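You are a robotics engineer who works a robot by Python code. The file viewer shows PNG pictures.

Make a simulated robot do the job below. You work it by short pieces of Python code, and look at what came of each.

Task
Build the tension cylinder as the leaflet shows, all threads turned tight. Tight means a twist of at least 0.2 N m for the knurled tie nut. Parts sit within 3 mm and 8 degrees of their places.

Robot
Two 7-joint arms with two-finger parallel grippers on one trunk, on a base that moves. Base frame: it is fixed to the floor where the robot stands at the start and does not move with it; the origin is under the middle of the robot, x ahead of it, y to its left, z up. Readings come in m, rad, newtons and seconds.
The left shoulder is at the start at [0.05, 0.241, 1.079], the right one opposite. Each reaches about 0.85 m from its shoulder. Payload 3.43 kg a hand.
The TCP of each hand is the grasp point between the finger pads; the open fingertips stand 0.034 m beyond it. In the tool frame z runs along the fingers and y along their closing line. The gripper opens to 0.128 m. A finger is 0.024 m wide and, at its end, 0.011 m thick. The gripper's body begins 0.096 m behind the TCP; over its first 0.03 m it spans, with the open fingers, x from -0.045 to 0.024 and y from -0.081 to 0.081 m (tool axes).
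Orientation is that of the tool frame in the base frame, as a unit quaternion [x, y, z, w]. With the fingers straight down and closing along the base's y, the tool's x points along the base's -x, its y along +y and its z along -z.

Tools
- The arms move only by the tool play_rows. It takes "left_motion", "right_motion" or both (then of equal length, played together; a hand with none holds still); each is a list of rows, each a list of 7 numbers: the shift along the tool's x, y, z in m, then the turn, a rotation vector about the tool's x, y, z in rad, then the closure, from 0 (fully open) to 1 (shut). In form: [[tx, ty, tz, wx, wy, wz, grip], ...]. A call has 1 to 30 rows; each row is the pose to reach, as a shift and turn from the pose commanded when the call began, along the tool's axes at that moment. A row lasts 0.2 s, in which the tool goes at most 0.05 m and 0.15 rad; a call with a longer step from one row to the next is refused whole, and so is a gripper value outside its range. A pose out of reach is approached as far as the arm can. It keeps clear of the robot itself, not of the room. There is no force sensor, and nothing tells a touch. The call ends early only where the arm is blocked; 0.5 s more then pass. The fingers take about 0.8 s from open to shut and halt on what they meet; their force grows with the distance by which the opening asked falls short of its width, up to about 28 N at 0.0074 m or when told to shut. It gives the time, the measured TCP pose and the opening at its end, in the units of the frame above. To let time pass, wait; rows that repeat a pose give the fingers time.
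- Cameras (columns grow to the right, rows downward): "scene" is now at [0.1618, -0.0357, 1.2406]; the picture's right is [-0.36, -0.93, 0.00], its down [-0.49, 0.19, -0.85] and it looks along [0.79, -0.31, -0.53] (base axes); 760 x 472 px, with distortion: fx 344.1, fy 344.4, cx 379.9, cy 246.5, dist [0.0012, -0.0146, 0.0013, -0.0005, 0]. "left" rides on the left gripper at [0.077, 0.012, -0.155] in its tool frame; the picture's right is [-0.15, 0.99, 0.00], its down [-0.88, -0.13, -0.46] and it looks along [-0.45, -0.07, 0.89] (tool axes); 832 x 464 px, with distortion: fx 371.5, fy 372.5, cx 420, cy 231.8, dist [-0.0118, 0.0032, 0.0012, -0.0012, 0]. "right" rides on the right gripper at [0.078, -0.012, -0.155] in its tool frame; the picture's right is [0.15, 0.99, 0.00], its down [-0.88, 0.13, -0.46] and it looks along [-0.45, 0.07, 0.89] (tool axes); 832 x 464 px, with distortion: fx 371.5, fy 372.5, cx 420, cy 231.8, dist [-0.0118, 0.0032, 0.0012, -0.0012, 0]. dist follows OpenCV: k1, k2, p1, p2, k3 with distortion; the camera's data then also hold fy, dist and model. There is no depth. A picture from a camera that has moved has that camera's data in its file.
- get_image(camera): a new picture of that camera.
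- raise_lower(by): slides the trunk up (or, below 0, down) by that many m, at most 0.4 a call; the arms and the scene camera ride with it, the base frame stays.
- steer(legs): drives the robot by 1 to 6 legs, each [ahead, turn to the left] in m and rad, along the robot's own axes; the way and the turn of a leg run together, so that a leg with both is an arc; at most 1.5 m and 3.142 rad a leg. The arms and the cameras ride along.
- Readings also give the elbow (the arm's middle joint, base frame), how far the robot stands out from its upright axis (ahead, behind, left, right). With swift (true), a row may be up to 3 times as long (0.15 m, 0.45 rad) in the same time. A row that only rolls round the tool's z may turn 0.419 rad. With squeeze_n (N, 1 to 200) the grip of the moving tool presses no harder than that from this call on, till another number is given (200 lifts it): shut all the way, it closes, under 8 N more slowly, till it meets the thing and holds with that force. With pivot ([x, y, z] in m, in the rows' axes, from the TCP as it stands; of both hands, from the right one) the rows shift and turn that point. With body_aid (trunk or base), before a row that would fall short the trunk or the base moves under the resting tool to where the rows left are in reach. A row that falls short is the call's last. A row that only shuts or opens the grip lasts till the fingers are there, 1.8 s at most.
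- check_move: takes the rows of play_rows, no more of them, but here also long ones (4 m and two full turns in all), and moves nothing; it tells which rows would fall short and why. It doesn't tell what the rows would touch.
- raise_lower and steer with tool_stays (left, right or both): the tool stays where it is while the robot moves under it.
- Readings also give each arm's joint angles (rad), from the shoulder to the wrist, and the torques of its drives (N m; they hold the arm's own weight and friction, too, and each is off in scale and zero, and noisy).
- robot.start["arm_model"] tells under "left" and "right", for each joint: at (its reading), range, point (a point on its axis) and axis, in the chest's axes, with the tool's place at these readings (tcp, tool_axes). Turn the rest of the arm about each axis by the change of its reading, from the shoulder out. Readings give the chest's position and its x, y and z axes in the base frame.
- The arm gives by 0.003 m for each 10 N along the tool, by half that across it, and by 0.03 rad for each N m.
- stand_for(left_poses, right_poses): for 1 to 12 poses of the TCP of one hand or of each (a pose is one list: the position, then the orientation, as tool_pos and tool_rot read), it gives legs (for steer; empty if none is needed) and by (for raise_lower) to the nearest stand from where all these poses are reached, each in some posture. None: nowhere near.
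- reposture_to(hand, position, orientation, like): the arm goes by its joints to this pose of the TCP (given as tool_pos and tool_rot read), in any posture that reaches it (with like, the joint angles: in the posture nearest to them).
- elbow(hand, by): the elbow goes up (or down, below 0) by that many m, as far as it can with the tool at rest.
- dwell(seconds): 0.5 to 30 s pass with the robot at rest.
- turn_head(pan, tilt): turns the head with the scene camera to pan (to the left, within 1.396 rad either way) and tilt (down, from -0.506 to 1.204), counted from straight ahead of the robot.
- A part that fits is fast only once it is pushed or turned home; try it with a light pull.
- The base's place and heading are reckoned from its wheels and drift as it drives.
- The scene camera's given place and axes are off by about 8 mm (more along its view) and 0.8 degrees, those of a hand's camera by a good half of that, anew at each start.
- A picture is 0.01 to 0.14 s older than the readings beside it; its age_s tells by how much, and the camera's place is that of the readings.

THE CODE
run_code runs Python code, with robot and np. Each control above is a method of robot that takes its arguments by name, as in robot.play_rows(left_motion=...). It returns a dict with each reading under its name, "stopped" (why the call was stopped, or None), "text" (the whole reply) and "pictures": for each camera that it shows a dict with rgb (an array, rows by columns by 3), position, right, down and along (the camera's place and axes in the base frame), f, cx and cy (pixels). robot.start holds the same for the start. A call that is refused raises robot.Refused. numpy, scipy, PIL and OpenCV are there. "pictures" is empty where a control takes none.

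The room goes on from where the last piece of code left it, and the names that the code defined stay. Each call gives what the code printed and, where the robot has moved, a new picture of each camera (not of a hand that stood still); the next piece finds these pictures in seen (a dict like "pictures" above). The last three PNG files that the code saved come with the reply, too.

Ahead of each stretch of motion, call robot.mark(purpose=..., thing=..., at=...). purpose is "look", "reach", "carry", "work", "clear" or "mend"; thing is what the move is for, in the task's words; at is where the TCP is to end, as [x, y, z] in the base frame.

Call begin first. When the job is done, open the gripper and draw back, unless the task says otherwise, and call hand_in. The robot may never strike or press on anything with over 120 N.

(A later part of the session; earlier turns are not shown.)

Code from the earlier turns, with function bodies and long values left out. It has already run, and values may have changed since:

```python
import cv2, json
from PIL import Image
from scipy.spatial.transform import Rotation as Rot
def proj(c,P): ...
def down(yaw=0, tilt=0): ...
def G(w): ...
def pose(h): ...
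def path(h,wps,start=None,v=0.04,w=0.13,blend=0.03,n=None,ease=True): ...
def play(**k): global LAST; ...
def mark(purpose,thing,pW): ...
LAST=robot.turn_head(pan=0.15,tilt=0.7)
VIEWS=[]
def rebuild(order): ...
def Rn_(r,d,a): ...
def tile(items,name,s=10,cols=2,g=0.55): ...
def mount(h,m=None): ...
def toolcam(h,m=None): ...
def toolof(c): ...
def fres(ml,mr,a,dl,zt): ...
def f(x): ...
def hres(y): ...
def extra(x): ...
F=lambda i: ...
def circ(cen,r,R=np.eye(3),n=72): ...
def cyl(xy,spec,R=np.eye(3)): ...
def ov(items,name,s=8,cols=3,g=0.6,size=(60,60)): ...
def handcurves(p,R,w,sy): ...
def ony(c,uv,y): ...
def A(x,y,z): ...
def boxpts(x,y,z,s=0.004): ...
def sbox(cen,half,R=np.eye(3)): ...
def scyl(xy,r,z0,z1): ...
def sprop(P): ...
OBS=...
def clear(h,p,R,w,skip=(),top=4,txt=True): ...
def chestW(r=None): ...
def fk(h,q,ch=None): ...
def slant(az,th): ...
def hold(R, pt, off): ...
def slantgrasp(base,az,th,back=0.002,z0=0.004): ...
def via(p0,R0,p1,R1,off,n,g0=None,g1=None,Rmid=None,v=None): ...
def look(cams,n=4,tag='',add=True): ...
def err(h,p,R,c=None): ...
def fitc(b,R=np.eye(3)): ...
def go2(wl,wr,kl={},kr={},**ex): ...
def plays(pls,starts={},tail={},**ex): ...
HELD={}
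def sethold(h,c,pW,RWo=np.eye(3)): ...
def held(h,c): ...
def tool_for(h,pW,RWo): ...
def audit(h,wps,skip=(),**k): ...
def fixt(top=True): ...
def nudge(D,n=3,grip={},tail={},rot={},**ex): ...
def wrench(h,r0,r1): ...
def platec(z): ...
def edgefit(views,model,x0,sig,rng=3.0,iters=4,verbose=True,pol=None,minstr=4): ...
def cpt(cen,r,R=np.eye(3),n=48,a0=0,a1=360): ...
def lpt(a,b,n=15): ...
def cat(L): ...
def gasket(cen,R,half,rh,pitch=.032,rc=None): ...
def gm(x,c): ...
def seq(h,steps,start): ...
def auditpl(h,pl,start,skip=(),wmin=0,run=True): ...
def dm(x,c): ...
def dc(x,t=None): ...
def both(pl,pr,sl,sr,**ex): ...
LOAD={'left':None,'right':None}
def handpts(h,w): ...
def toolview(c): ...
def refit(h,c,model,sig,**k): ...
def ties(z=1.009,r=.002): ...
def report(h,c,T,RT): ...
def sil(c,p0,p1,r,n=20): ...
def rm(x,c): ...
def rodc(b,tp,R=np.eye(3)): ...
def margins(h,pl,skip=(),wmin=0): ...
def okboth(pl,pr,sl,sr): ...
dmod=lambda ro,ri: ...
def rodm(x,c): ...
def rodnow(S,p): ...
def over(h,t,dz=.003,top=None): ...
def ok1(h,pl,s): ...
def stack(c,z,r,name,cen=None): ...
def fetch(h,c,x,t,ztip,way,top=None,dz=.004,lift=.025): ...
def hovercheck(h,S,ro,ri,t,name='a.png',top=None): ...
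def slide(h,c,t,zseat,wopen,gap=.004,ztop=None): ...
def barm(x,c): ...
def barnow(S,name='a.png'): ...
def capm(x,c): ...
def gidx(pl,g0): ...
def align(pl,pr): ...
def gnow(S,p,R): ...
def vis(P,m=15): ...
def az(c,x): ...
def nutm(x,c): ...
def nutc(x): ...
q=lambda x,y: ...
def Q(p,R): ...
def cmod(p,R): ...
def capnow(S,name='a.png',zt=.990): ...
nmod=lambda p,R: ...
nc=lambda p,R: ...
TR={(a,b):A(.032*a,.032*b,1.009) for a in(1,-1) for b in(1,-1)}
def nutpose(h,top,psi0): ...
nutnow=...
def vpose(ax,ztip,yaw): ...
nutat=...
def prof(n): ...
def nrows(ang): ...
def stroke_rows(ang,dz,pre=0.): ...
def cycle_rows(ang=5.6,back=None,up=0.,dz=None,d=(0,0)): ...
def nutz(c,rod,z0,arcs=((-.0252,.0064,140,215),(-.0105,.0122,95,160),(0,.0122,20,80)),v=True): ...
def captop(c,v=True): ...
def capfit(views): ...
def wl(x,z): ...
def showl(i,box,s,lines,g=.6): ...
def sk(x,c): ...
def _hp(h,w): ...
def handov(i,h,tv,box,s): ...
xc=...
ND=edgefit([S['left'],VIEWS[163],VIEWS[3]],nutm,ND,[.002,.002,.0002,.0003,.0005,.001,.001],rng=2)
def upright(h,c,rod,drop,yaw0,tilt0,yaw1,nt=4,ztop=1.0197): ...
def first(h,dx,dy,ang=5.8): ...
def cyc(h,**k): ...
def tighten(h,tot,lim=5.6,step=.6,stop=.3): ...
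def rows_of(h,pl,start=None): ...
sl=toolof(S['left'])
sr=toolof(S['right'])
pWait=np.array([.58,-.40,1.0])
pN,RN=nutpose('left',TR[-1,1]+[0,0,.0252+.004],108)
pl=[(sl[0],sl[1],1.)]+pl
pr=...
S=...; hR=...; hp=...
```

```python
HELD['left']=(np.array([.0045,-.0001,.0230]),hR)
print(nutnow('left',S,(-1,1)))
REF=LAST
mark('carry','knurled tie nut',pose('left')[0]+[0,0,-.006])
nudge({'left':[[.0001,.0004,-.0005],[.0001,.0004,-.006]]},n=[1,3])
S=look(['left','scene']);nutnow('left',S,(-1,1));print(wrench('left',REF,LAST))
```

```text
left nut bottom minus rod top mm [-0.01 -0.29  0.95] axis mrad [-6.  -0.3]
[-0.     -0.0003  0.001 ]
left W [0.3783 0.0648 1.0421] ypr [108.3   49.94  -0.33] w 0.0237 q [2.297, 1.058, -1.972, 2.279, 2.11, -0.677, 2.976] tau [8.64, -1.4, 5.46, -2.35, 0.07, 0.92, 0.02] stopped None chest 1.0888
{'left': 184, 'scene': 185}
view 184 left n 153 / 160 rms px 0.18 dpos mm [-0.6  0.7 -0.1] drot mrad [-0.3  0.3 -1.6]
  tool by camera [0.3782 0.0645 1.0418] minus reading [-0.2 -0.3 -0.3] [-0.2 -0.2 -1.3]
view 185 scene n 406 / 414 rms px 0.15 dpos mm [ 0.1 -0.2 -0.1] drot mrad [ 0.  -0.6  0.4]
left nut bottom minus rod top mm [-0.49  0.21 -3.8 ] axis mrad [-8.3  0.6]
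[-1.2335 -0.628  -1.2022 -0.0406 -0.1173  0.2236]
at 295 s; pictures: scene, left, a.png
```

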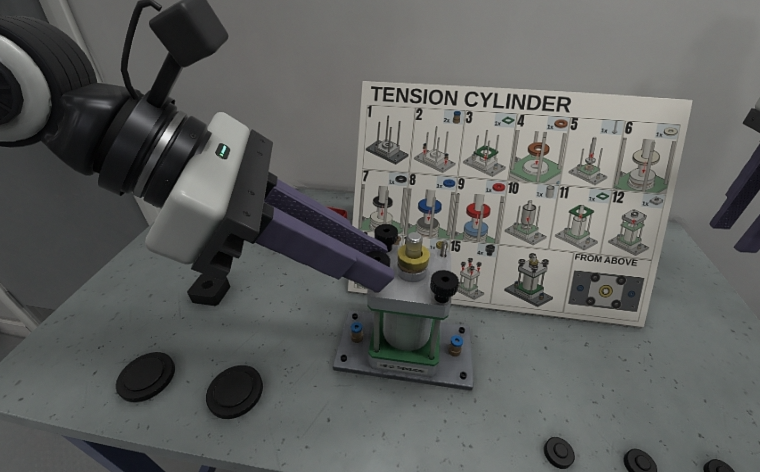

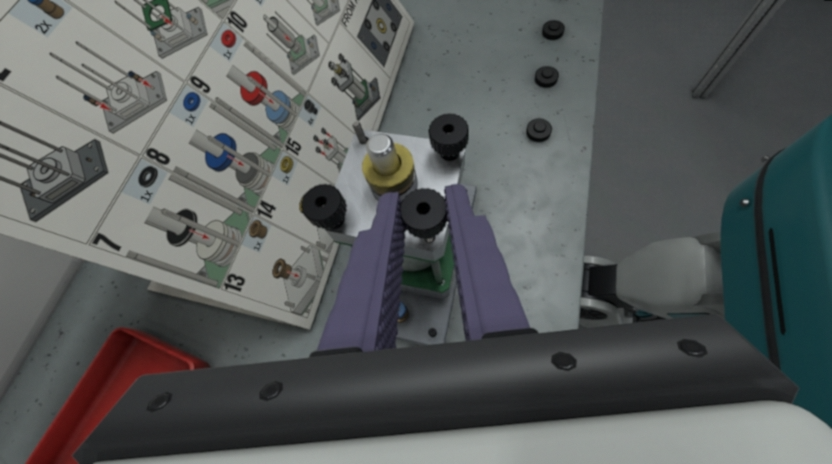

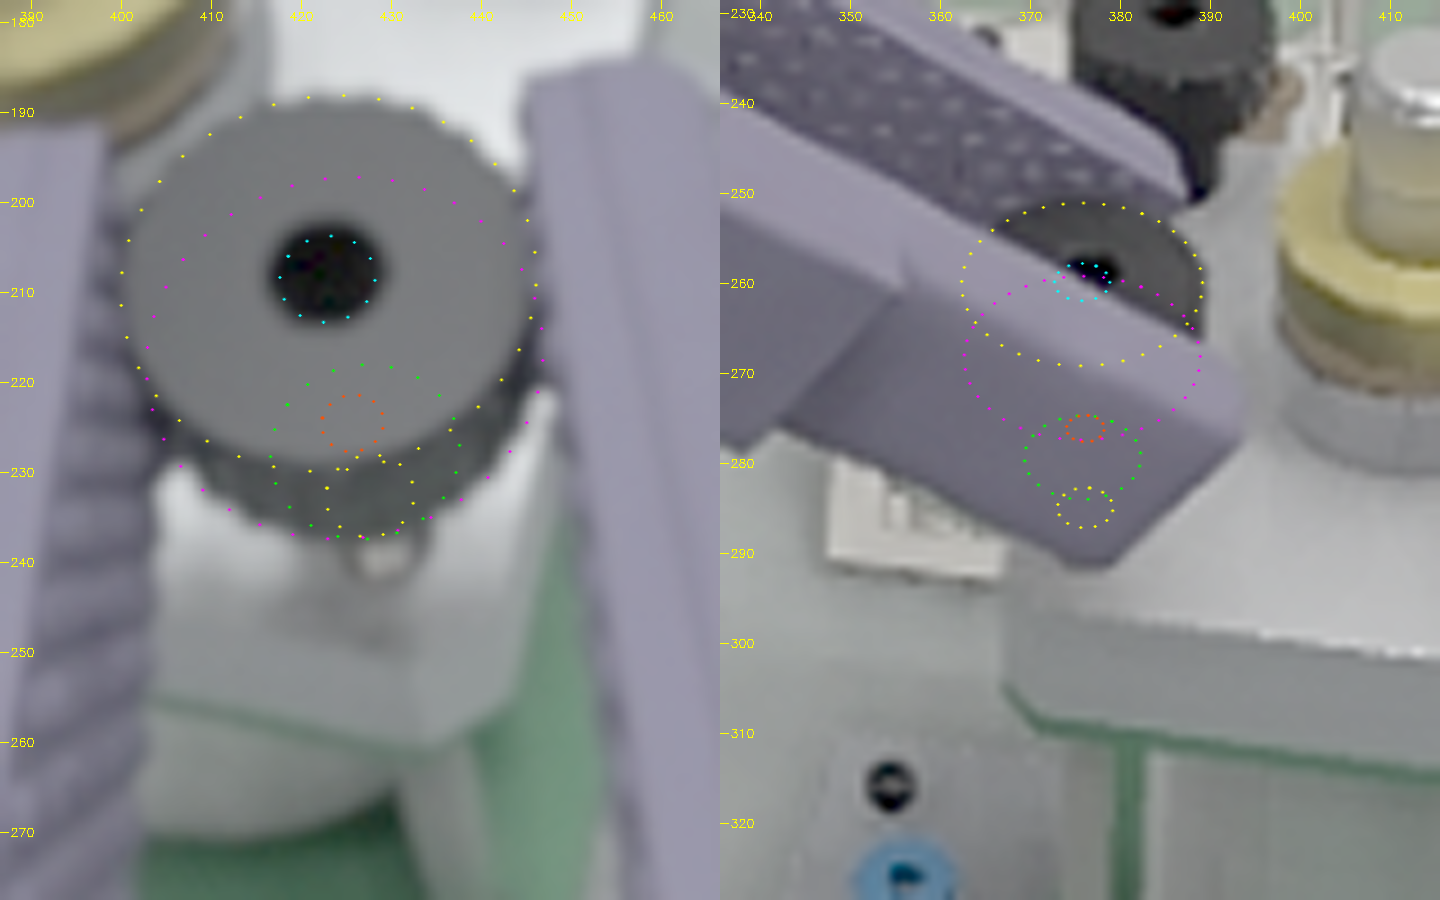

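```python
LOAD['left']=None
sl,pl=upright('left',S['left'],(-1,1),.0105,108,50,96,nt=7,ztop=1.0207)
margins('left',pl,skip=('tie1',),wmin=.0235)
if ok1('left',pl,sl):
    mark('carry','knurled tie nut',pl[-1][0]);plays({'left':pl},{'left':sl})
    S=look(['left','scene']);err('left',pl[-1][0],pl[-1][1],S['left']);xn=nutat('left',S,(-1,1),1.0195,sig=.001)
    print(robot.check_move(left_motion=stroke_rows(5.7,.001,.0015))['text'])
```

```text
left 12 rows: tip/yellow 7@10 tip/bush 10@11 tip/cap 10@3 tip/capboss 13@11 tip/prod 15@10
every row is in reach
left W [0.3856 0.0454 1.0451] ypr [95.53  0.1   0.06] w 0.0289 q [2.379, 0.312, -1.923, 1.688, 2.325, -1.463, 2.857] tau [10.87, 3.32, 4.52, -4.85, 0.04, -0.05, -0.02] stopped None chest 1.0874
{'left': 186, 'scene': 187}
view 186 left n 110 / 114 rms px 0.14 dpos mm [-0.4  0.4  0.5] drot mrad [-1.3 -2.  -0.6]
  tool by camera [0.3859 0.0445 1.0451] minus reading [ 0.3 -0.9 -0. ] [ 1.6 -0.2 -0.2]
view 187 scene n 418 / 422 rms px 0.14 dpos mm [ 0.2 -0.3  0. ] drot mrad [ 0.1 -0.2  0.3]
left err mm [ 0.4 -0.4 -0.6] mrad [-0.2  0.7 -8.3]
fit [ 385.54   44.76 1019.54] +- [0.07 0.23 0.51] inl [(44, 51)]
nut in tool [-0.31  0.33 25.55]
every row is in reach
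at 298 s; pictures: scene, left, a.png
```

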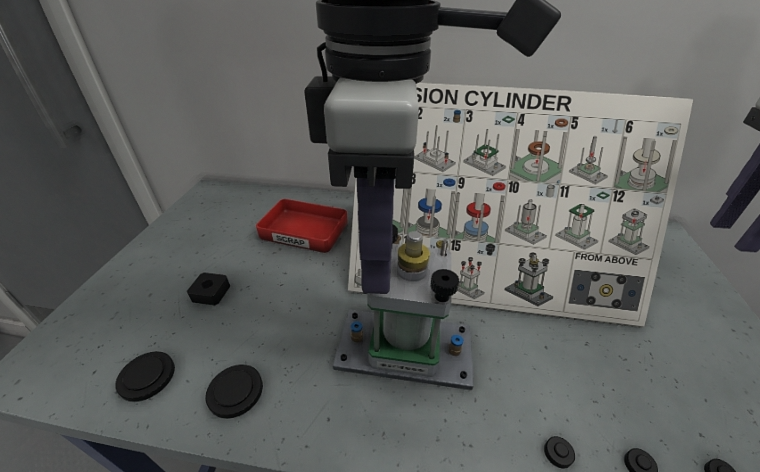

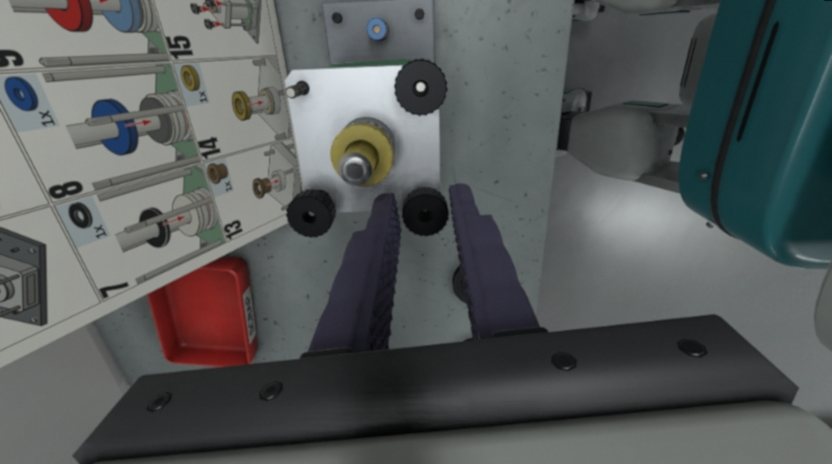

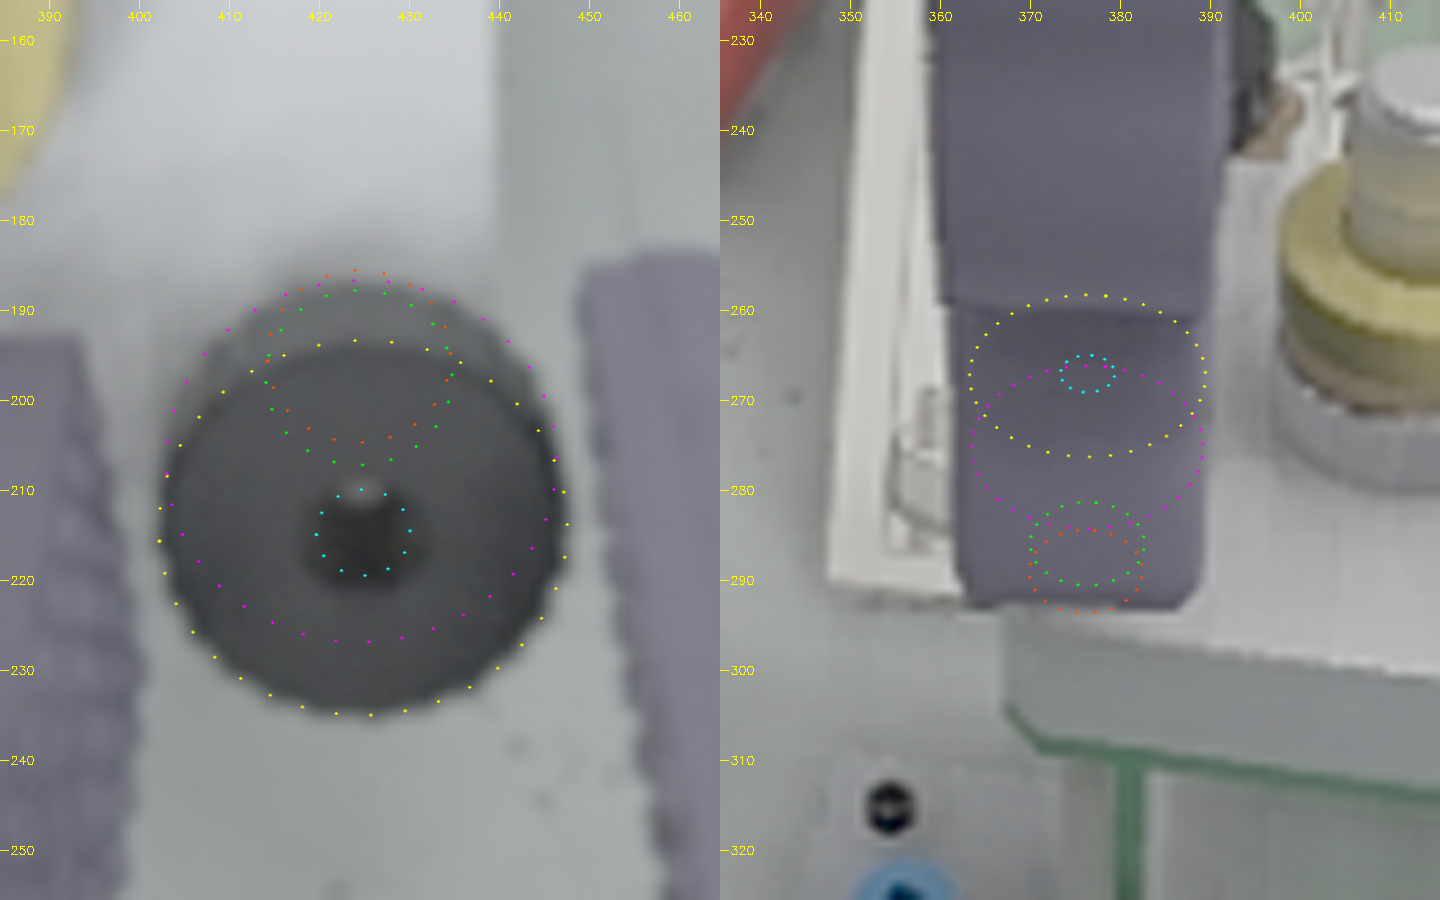

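```python
z0=toolof(S['left'])[0][2];zn0=xn[2]
mark('work','knurled tie nut',pose('left')[0]-[0,0,.0036])
r=first('left',0.,0.,ang=5.7)
S=look(['left','scene']);xn=nutat('left',S,(-1,1),1.0186,sig=.001);dz=toolof(S['left'])[0][2]-z0;print('dz',dz*1e3,(xn[2]-zn0)*1e3)
if r and not r['stopped'] and dz<-.0004:
    for k in range(3):
        r=cyc('left',up=.0012 if k==0 else 0)
        if not r or r['stopped']: break
    S=look(['left','scene']);print(toolof(S['left'])[0]);xn=nutat('left',S,(-1,1),1.016,sig=.001,name='b.png');nutz(S['scene'],(-1,1),1.0162,arcs=((-.0252,.0064,140,215),(-.0105,.0122,95,160),(0,.0122,20,80)))
```

```text
left W [0.3858 0.0452 1.0433] ypr [129.21  -0.16  -0.01] w 0.0223 q [1.967, 0.351, -1.422, 1.686, 1.984, -1.798, -2.618] tau [11.67, 2.4, 4.87, -1.96, -0.19, 0.04, -0.05] stopped None chest 1.0875
{'left': 188, 'scene': 189}
view 188 left n 201 / 204 rms px 0.14 dpos mm [-0.2  0.3  0.2] drot mrad [-0.8 -1.4  0.3]
  tool by camera [0.3861 0.0439 1.0441] minus reading [ 0.3 -1.4  0.8] [ 0.9 -0.7 -1.5]
view 189 scene n 427 / 431 rms px 0.16 dpos mm [ 0.2 -0.1 -0. ] drot mrad [-0.2 -0.1  0.3]
fit [ 385.57   44.87 1018.  ] +- [0.16 0.21 0.54] inl [(30, 45)]
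nut in tool [-1.04 -0.2  26.08]
dz -1.0128250596836974 -1.540785151810331
left W [0.3861 0.0457 1.0418] ypr [128.81  -0.24  -0.1 ] w 0.0223 q [1.957, 0.349, -1.412, 1.689, 1.976, -1.808, -2.616] tau [11.9, 2.38, 6.84, -2.72, -0.35, 0.76, -0.09] stopped None chest 1.0861
left W [0.387  0.0443 1.0428] ypr [129.14  -0.24  -0.1 ] w 0.0223 q [1.958, 0.351, -1.419, 1.691, 1.976, -1.799, -2.616] tau [11.82, 2.55, 6.32, -2.94, -0.1, 0.17, 0.0] stopped None chest 1.0872
left W [0.3855 0.0449 1.0402] ypr [128.98  -0.4   -0.11] w 0.0223 q [1.923, 0.344, -1.381, 1.691, 1.951, -1.829, -2.604] tau [11.99, 2.81, 6.3, -2.27, -0.31, 0.12, -0.09] stopped None chest 1.0872
{'left': 190, 'scene': 191}
view 190 left n 204 / 205 rms px 0.15 dpos mm [ 0.4 -0.4 -0.8] drot mrad [ 1.1 -1.4  2.1]
  tool by camera [0.3861 0.0437 1.0414] minus reading [ 0.7 -1.2  1.2] [-1.  -2.4  0.4]
view 191 scene n 405 / 411 rms px 0.15 dpos mm [ 0.2 -0.1  0. ] drot mrad [-0.1 -0.3  0.2]
[0.3861 0.0437 1.0414]
fit [ 385.59   44.85 1015.43] +- [0.17 0.23 0.55] inl [(27, 46)]
nut in tool [-1.15 -0.24 25.99]
fit [1016.06   -0.03] +- [0.17 0.11] inl [(38, 44)]
at 325 s; pictures: scene, left, a.png, b.png
```

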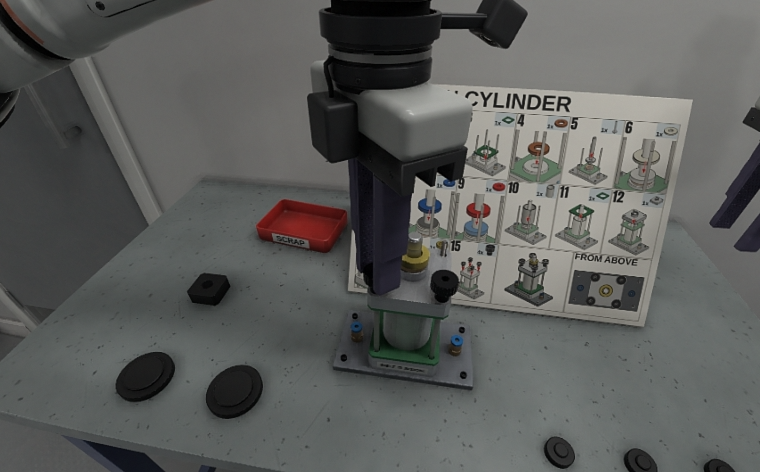

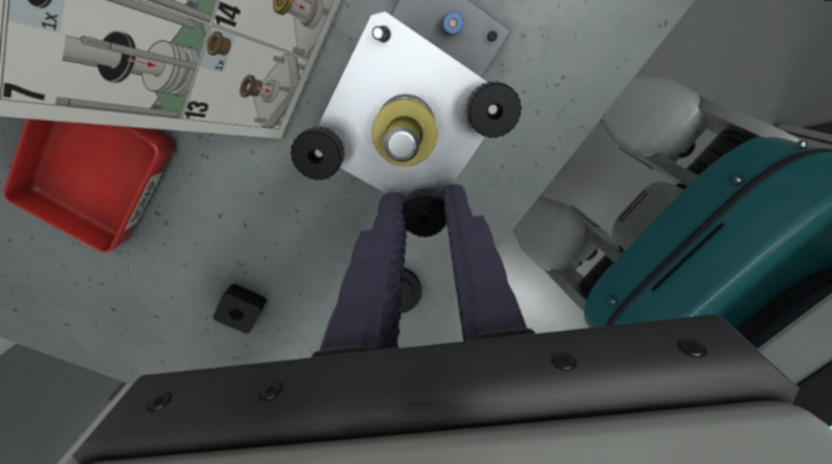

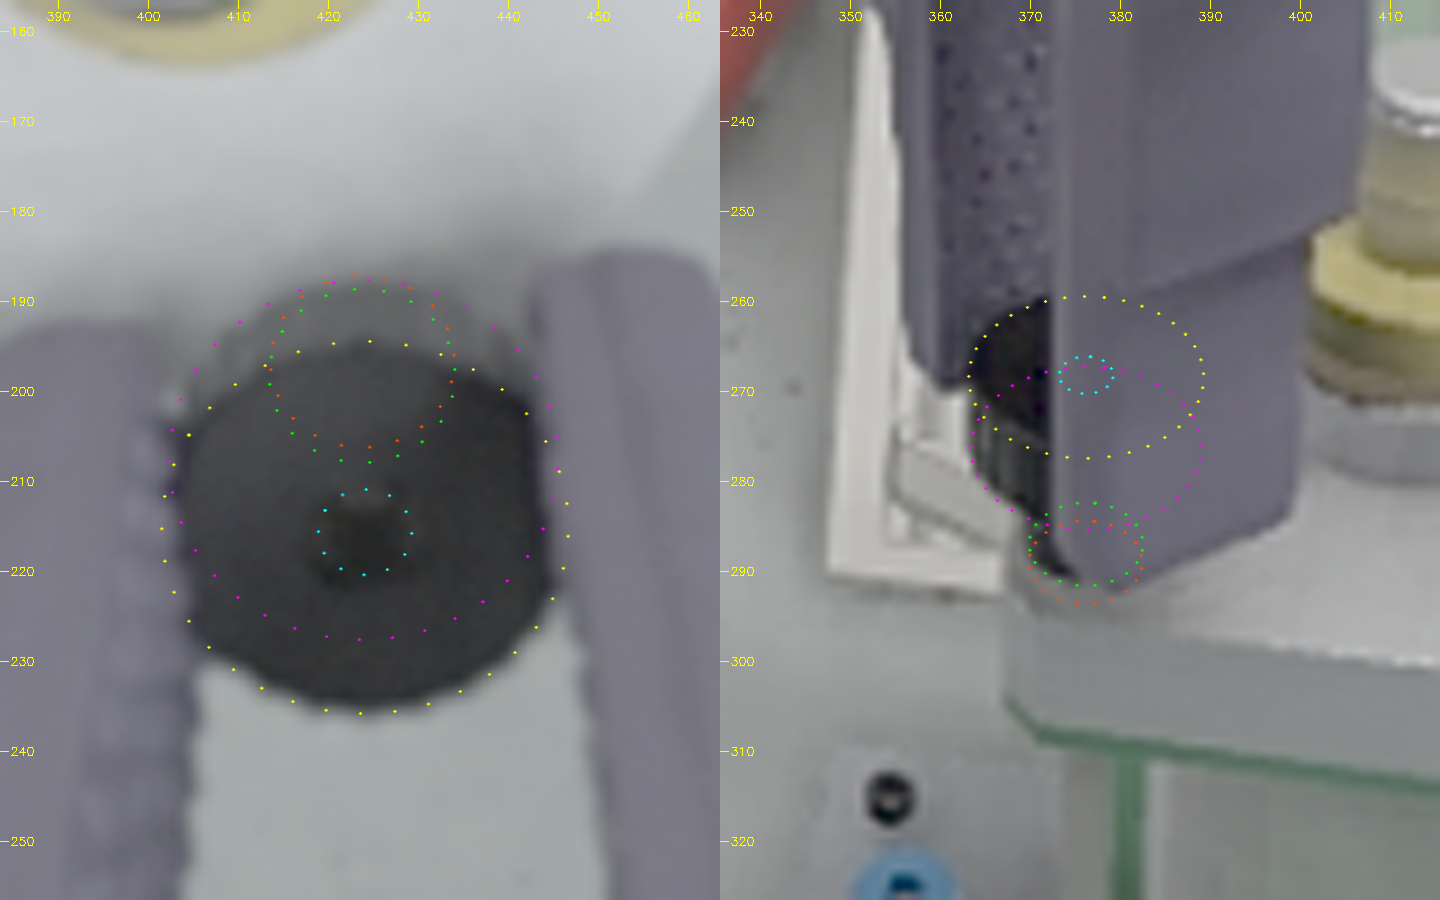

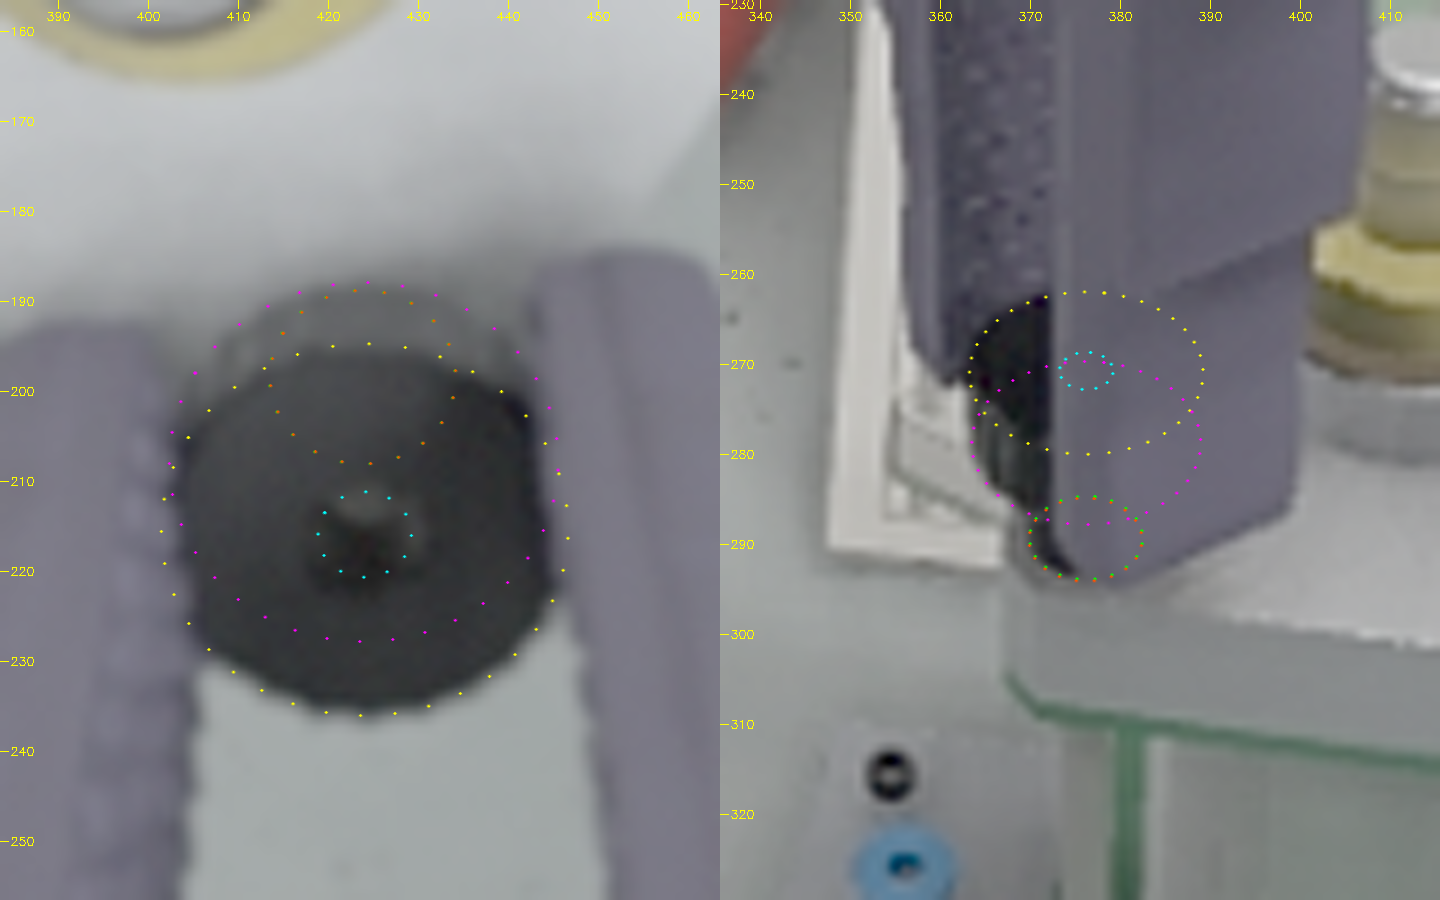

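```python
def tighten(h,tot,lim=5.6,step=.45,stop=.3):
    w0=LAST[h+'_gripper_width'];hist=[(round(tot,2),LAST[h+'_joint torques'][6],w0)]
    while tot+step<=lim+1e-6 and abs(LAST[h+'_joint torques'][6])<stop and abs(LAST[h+'_gripper_width']-w0)<.0004:
        r=play(**{h+'_motion':[[0,0,step/6283.*i/2,0,0,step*i/2,1.] for i in(1,2)]});tot+=step;hist.append((round(tot,2),LAST[h+'_joint torques'][6],LAST[h+'_gripper_width']))
        if r['stopped']: break
    print(hist);return tot
mark('work','knurled tie nut',pose('left')[0]-[0,0,.0005])
r=cyc('left',ang=3.35,back=5.6,up=-.0005)
tot=tighten('left',3.35)
S=look(['left','scene']);print(toolof(S['left'])[0]);xn=nutat('left',S,(-1,1),1.0155,sig=.001);capfit([S['left'],S['scene']])
```

```text
left W [0.3852 0.0466 1.04  ] ypr [-101.92    0.39   -0.33] w 0.0223 q [2.037, 0.358, -1.52, 1.693, 2.037, -1.731, -0.396] tau [12.25, 1.86, 6.89, -4.5, -0.77, 0.92, -0.15] stopped None chest 1.0876
left W [0.3857 0.0465 1.0399] ypr [-127.56   -0.18   -0.27] w 0.0223 q [1.991, 0.358, -1.464, 1.691, 2.007, -1.768, -0.829] tau [12.56, 1.3, 7.07, -3.55, -0.31, 0.53, -0.19] stopped None chest 1.0862
left W [0.3864 0.0462 1.0389] ypr [-153.24   -0.13   -0.45] w 0.0223 q [1.963, 0.353, -1.433, 1.691, 1.983, -1.792, -1.265] tau [12.58, 1.61, 7.12, -2.93, -0.41, 0.59, -0.19] stopped None chest 1.0872
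left W [0.3865 0.0457 1.0388] ypr [-178.78   -0.2    -0.3 ] w 0.0223 q [1.974, 0.353, -1.44, 1.693, 1.988, -1.785, -1.71] tau [12.59, 1.4, 7.47, -2.6, 0.28, 0.67, -0.22] stopped None chest 1.0876
left W [0.3857 0.0458 1.0396] ypr [155.26  -0.26  -0.25] w 0.0223 q [1.983, 0.354, -1.45, 1.693, 1.995, -1.777, -2.168] tau [12.08, 1.51, 6.19, -2.05, 0.69, 0.2, -0.19] stopped None chest 1.0873
left W [0.3855 0.0455 1.0395] ypr [129.62  -0.4   -0.11] w 0.0223 q [1.936, 0.346, -1.396, 1.693, 1.96, -1.819, -2.599] tau [11.81, 2.2, 6.21, -1.93, -0.04, 0.0, -0.3] stopped None chest 1.0863
[(3.35, -0.15, 0.0223), (3.8, -0.19, 0.0223), (4.25, -0.19, 0.0223), (4.7, -0.22, 0.0223), (5.15, -0.19, 0.0223), (5.6, -0.3, 0.0223)]
{'left': 192, 'scene': 193}
view 192 left n 205 / 207 rms px 0.14 dpos mm [0.4 1.3 0.6] drot mrad [ 1.6 -0.9  1.6]
  tool by camera [0.3861 0.0437 1.0398] minus reading [ 0.7 -1.8  0.3] [-0.3 -2.  -1.2]
view 193 scene n 414 / 418 rms px 0.14 dpos mm [ 0.1 -0.1  0. ] drot mrad [-0.1 -0.3  0.3]
[0.3861 0.0437 1.0398]
fit [ 385.47   44.96 1014.6 ] +- [0.15 0.22 0.53] inl [(34, 50)]
nut in tool [-1.24 -0.22 25.17]
fit [416.93  12.43 989.51  29.8   24.86  -1.46] +- [0.06 0.06 0.18 6.42 4.97 2.05] inl [(74, 76), (38, 66)]
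   corners z {(1, 1): 989.67, (1, -1): 987.76, (-1, 1): 991.26, (-1, -1): 989.36}
at 335 s; pictures: scene, a.png
```

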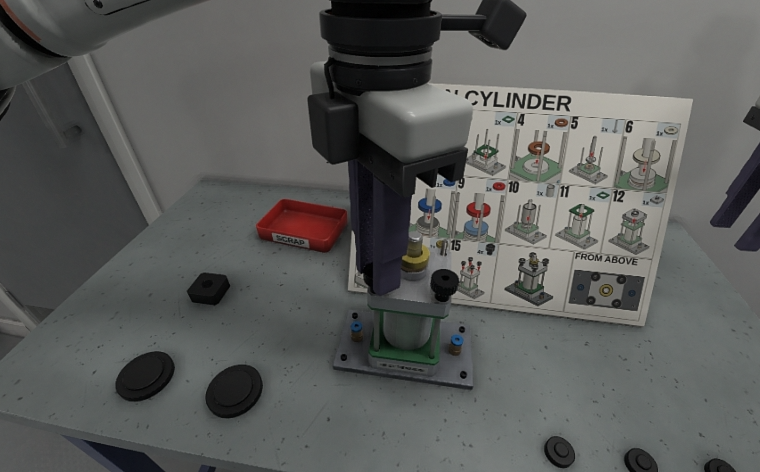

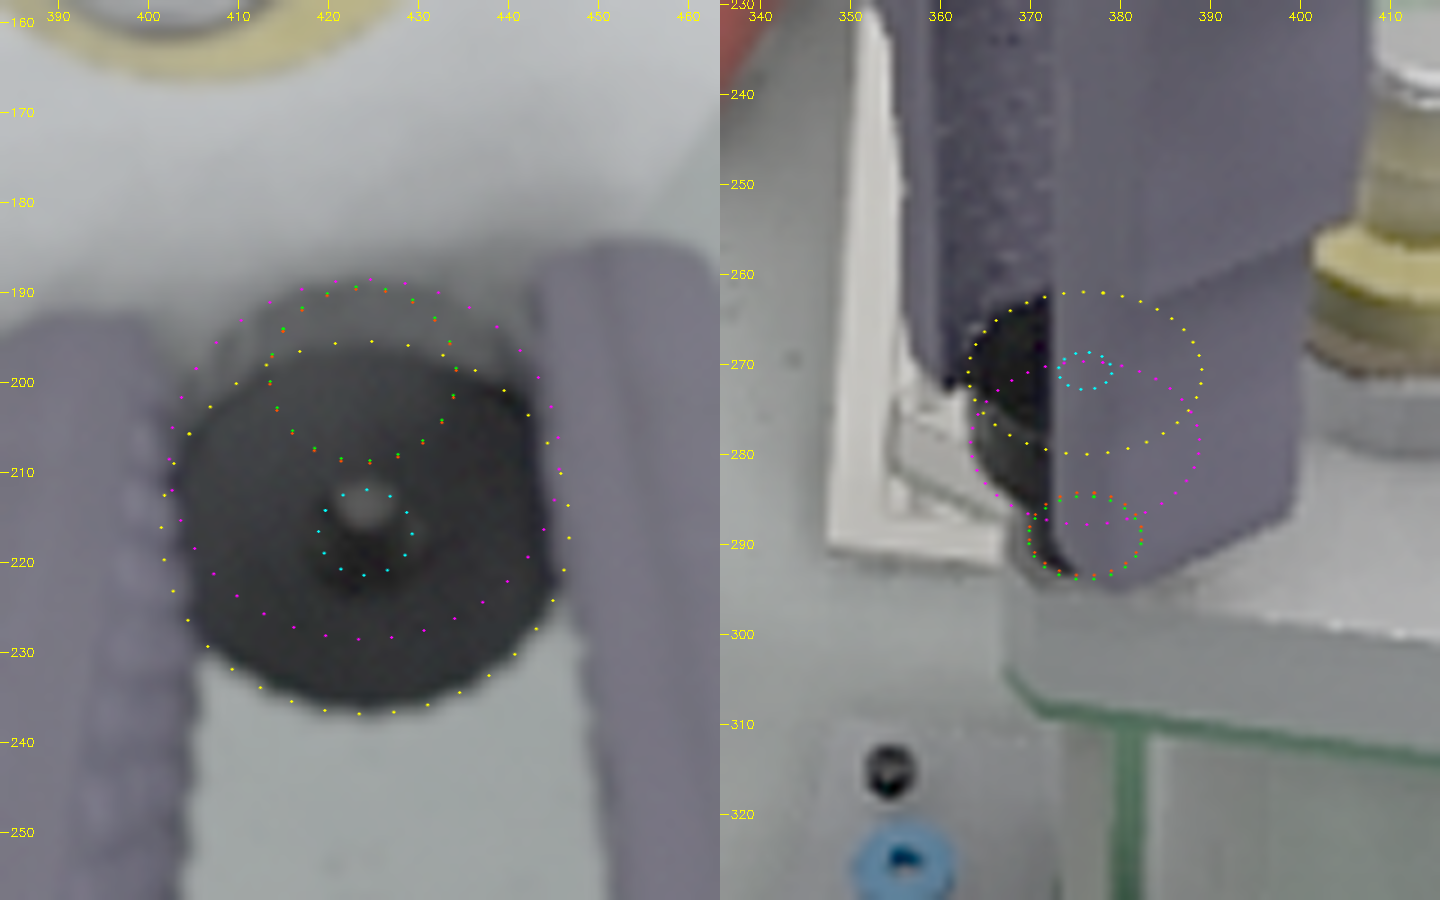

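```python
arcsL=((-.0252,.0064,140,215),(-.0105,.0122,95,160),(0,.0122,20,80))
nutz(S['scene'],(-1,1),1.0152,arcs=arcsL)
arcsF=((-.0252,.0066,120,240),(-.0105,.0122,100,260),(0,.0122,-80,80))
for i in(183,187,191,193): nutz(VIEWS[i],(-1,-1),1.0155,arcs=arcsF)
LOAD['right']=None
def worst(h,p,R,w,skip=('nutD','table')): return clear(h,p,R,w,skip=skip,txt=False)[0][0]
res=[]
for yaw in(-30,-20,-10,0,10,20):
    for th in(-4,-2,0,2):
        for ox in(0,.003):
            R=down(yaw,th);p=hold(R,np.r_[ND[:2],.8753],(ox,0,.025))
            res.append((min(worst('right',p,R,.04),worst('right',p+[0,0,.013],R,.04)),yaw,th,ox,clear('right',p,R,.04,skip=('nutD','table'),top=3),clear('right',p+[0,0,.013],R,.04,skip=('nutD','table'),top=3)))
for r_ in sorted(res,reverse=True)[:14]: print(np.round(r_[0]*1e3,1),r_[1:])
# check of the card and prop model
cardE=[np.array([[.5,y,.853] for y in np.linspace(-.315,.108,60)]),np.array([[.655,y,1.114] for y in np.linspace(-.315,.108,60)]),np.array([[.5+.155*t,-.315,.853+.261*t] for t in np.linspace(0,1,60)]),np.array([[.5+.155*t,.108,.853+.261*t] for t in np.linspace(0,1,60)]),np.array([[.682-.293*h_,y,.853+h_] for y in(-.23,.024) for h_ in np.linspace(0,.21,40)])]
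cardE=[np.repeat(e_,3,0) for e_ in cardE]
Image.fromarray(np.vstack([np.hstack([showl(138,(500,0,832,300),2.4,cardE),showl(163,(500,0,832,300),2.4,cardE)]),np.hstack([showl(3,(0,90,332,390),2.4,cardE),showl(193,(360,40,692,340),2.4,cardE)])])).save('a.png')
```

```text
fit [1015.23   -0.07] +- [0.18 0.12] inl [(39, 42)]
fit [1015.48    0.06] +- [0.14 0.12] inl [(42, 47)]
fit [1015.51    0.03] +- [0.14 0.11] inl [(43, 46)]
fit [1015.5     0.04] +- [0.14 0.11] inl [(44, 47)]
fit [1015.52    0.07] +- [0.14 0.11] inl [(43, 47)]
-1.1 (20, 2, 0.003, 'bump/wall 2 wrist/wall 5 cam/card 6', 'cam/card -1 bump/wall 2 wrist/wall 5')
-2.4 (20, 2, 0, 'cam/card 3 bump/wall 4 wrist/wall 8', 'cam/card -2 bump/wall 4 wrist/wall 8')
-2.6 (20, 0, 0.003, 'cam/card 2 bump/wall 7 body/wall 11', 'cam/card -3 bump/wall 7 body/wall 11')
-2.7 (20, 0, 0, 'cam/card -1 bump/wall 10 body/wall 14', 'cam/card -3 bump/wall 10 body/wall 14')
-2.7 (20, -2, 0.003, 'cam/card -2 bump/wall 11 body/wall 15', 'cam/card -3 bump/wall 11 body/wall 15')
-2.7 (-30, 2, 0.003, 'body/wall -2 bump/wall 2 cam/card 3', 'cam/card -3 body/wall -2 bump/wall 2')
-2.8 (-10, -4, 0, 'cam/card -3 cam/prop 2 bump/wall 20', 'cam/card -3 cam/prop 8 bump/wall 20')
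-2.8 (-20, 2, 0, 'cam/card -1 bump/wall 4 wrist/wall 8', 'cam/card -3 bump/wall 4 wrist/wall 8')
-2.8 (-20, 2, 0.003, 'cam/card 1 bump/wall 2 wrist/wall 5', 'cam/card -3 bump/wall 2 wrist/wall 5')
-2.9 (10, 0, 0, 'cam/card -3 bump/wall 11 cam/prop 16', 'cam/card -3 bump/wall 11 wrist/wall 16')
-2.9 (0, -4, 0, 'cam/card -3 cam/prop 2 bump/wall 23', 'cam/card -3 cam/prop 6 bump/wall 23')
-2.9 (10, 2, 0.003, 'cam/card 2 bump/wall 3 wrist/wall 5', 'cam/card -3 bump/wall 3 wrist/wall 5')
-2.9 (10, 0, 0.003, 'cam/card -2 bump/wall 8 wrist/wall 14', 'cam/card -3 bump/wall 8 wrist/wall 14')
-2.9 (-20, 0, 0, 'cam/card -3 bump/wall 10 body/wall 14', 'cam/card -3 bump/wall 10 body/wall 14')
at 335 s; pictures: a.png
```

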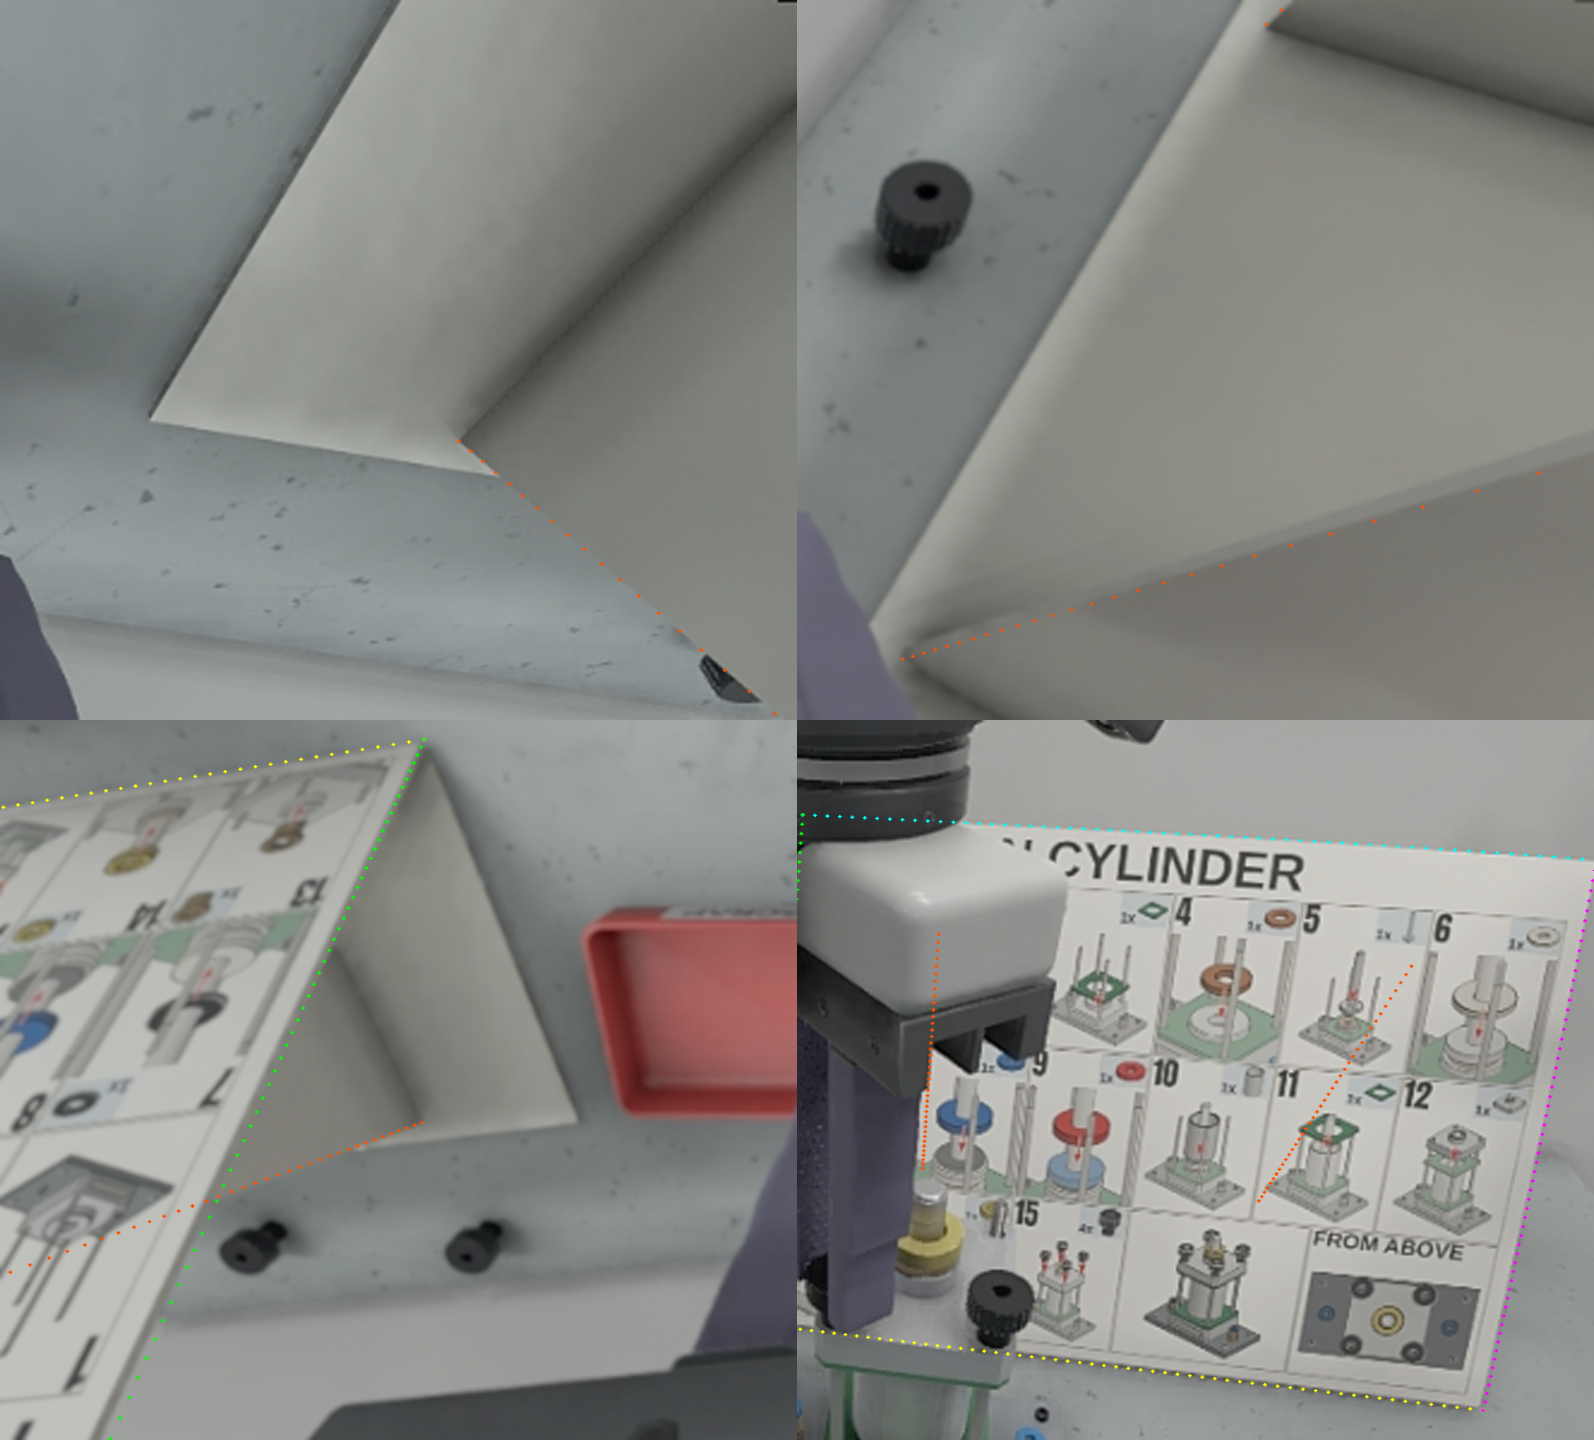

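```python
def hullpts(c,P,n=60):
    uv=proj(c['fit'],P).astype(np.float32);idx=cv2.convexHull(uv,returnPoints=False).ravel();return idx
def camcorners(h,x):
    pm,Rm=mount(h);B=np.array([[a,b,c_] for a in(-1,1) for b in(-1,1) for c_ in(-1,1)])*x[3:6]+x[:3];return B@Rm.T+pm
pairs={'right':[(121,120),(170,169),(172,171),(119,118)],'left':[(104,102),(148,147),(187,186),(189,188),(160,159),(185,184)]}
CB={}
for h in('right','left'):
    x0=np.array([0,.003,-.010,.011,.0105,.012]);tv=dict(pairs[h])
    idxs={}
    def m(x,c):
        p,R=toolof(VIEWS[tv[c['id']]]);P=camcorners(h,x)@R.T+p
        if c['id'] not in idxs: idxs[c['id']]=hullpts(c,P)
        i=idxs[c['id']];L=[]
        for a,b in zip(i,np.roll(i,-1)): L.append(lpt(P[a]+.2*(P[b]-P[a]),P[a]+.8*(P[b]-P[a]),8))
        return cat(L)
    vs=[VIEWS[i] for i in tv]
    x=edgefit(vs,m,x0,[.003]*6,rng=6,iters=6,minstr=8);CB[h]=x
    C_=camcorners(h,x);print(h,'max x',C_[C_[:,0].argmax()],'support',(C_@[.866,0,-.5]).max())
    ov([(c,m(x,c)[0].mean(0),[np.repeat(m(x,c)[0],2,0)]) for c in vs],('a' if h=='right' else 'b')+'.png',s=5,size=(100,100),g=.5)
```

```text
fit [-1.27  5.04 -8.59 11.28 10.16 11.55] +- [0.18 0.08 0.04 0.3  0.11 0.04] inl [(31, 47), (25, 26), (23, 24), (30, 44)]
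right max x [ 0.0973 -0.0018 -0.1753] support 0.17192173369288405
fit [  1.79   4.74 -11.87  10.61  11.17  11.57] +- [0.1  0.06 0.03 0.13 0.09 0.03] inl [(38, 45), (14, 20), (15, 24), (21, 25), (23, 35), (26, 35)]
left max x [ 0.0977  0.003  -0.1754] support 0.1722537547559409
at 335 s; pictures: a.png, b.png
```

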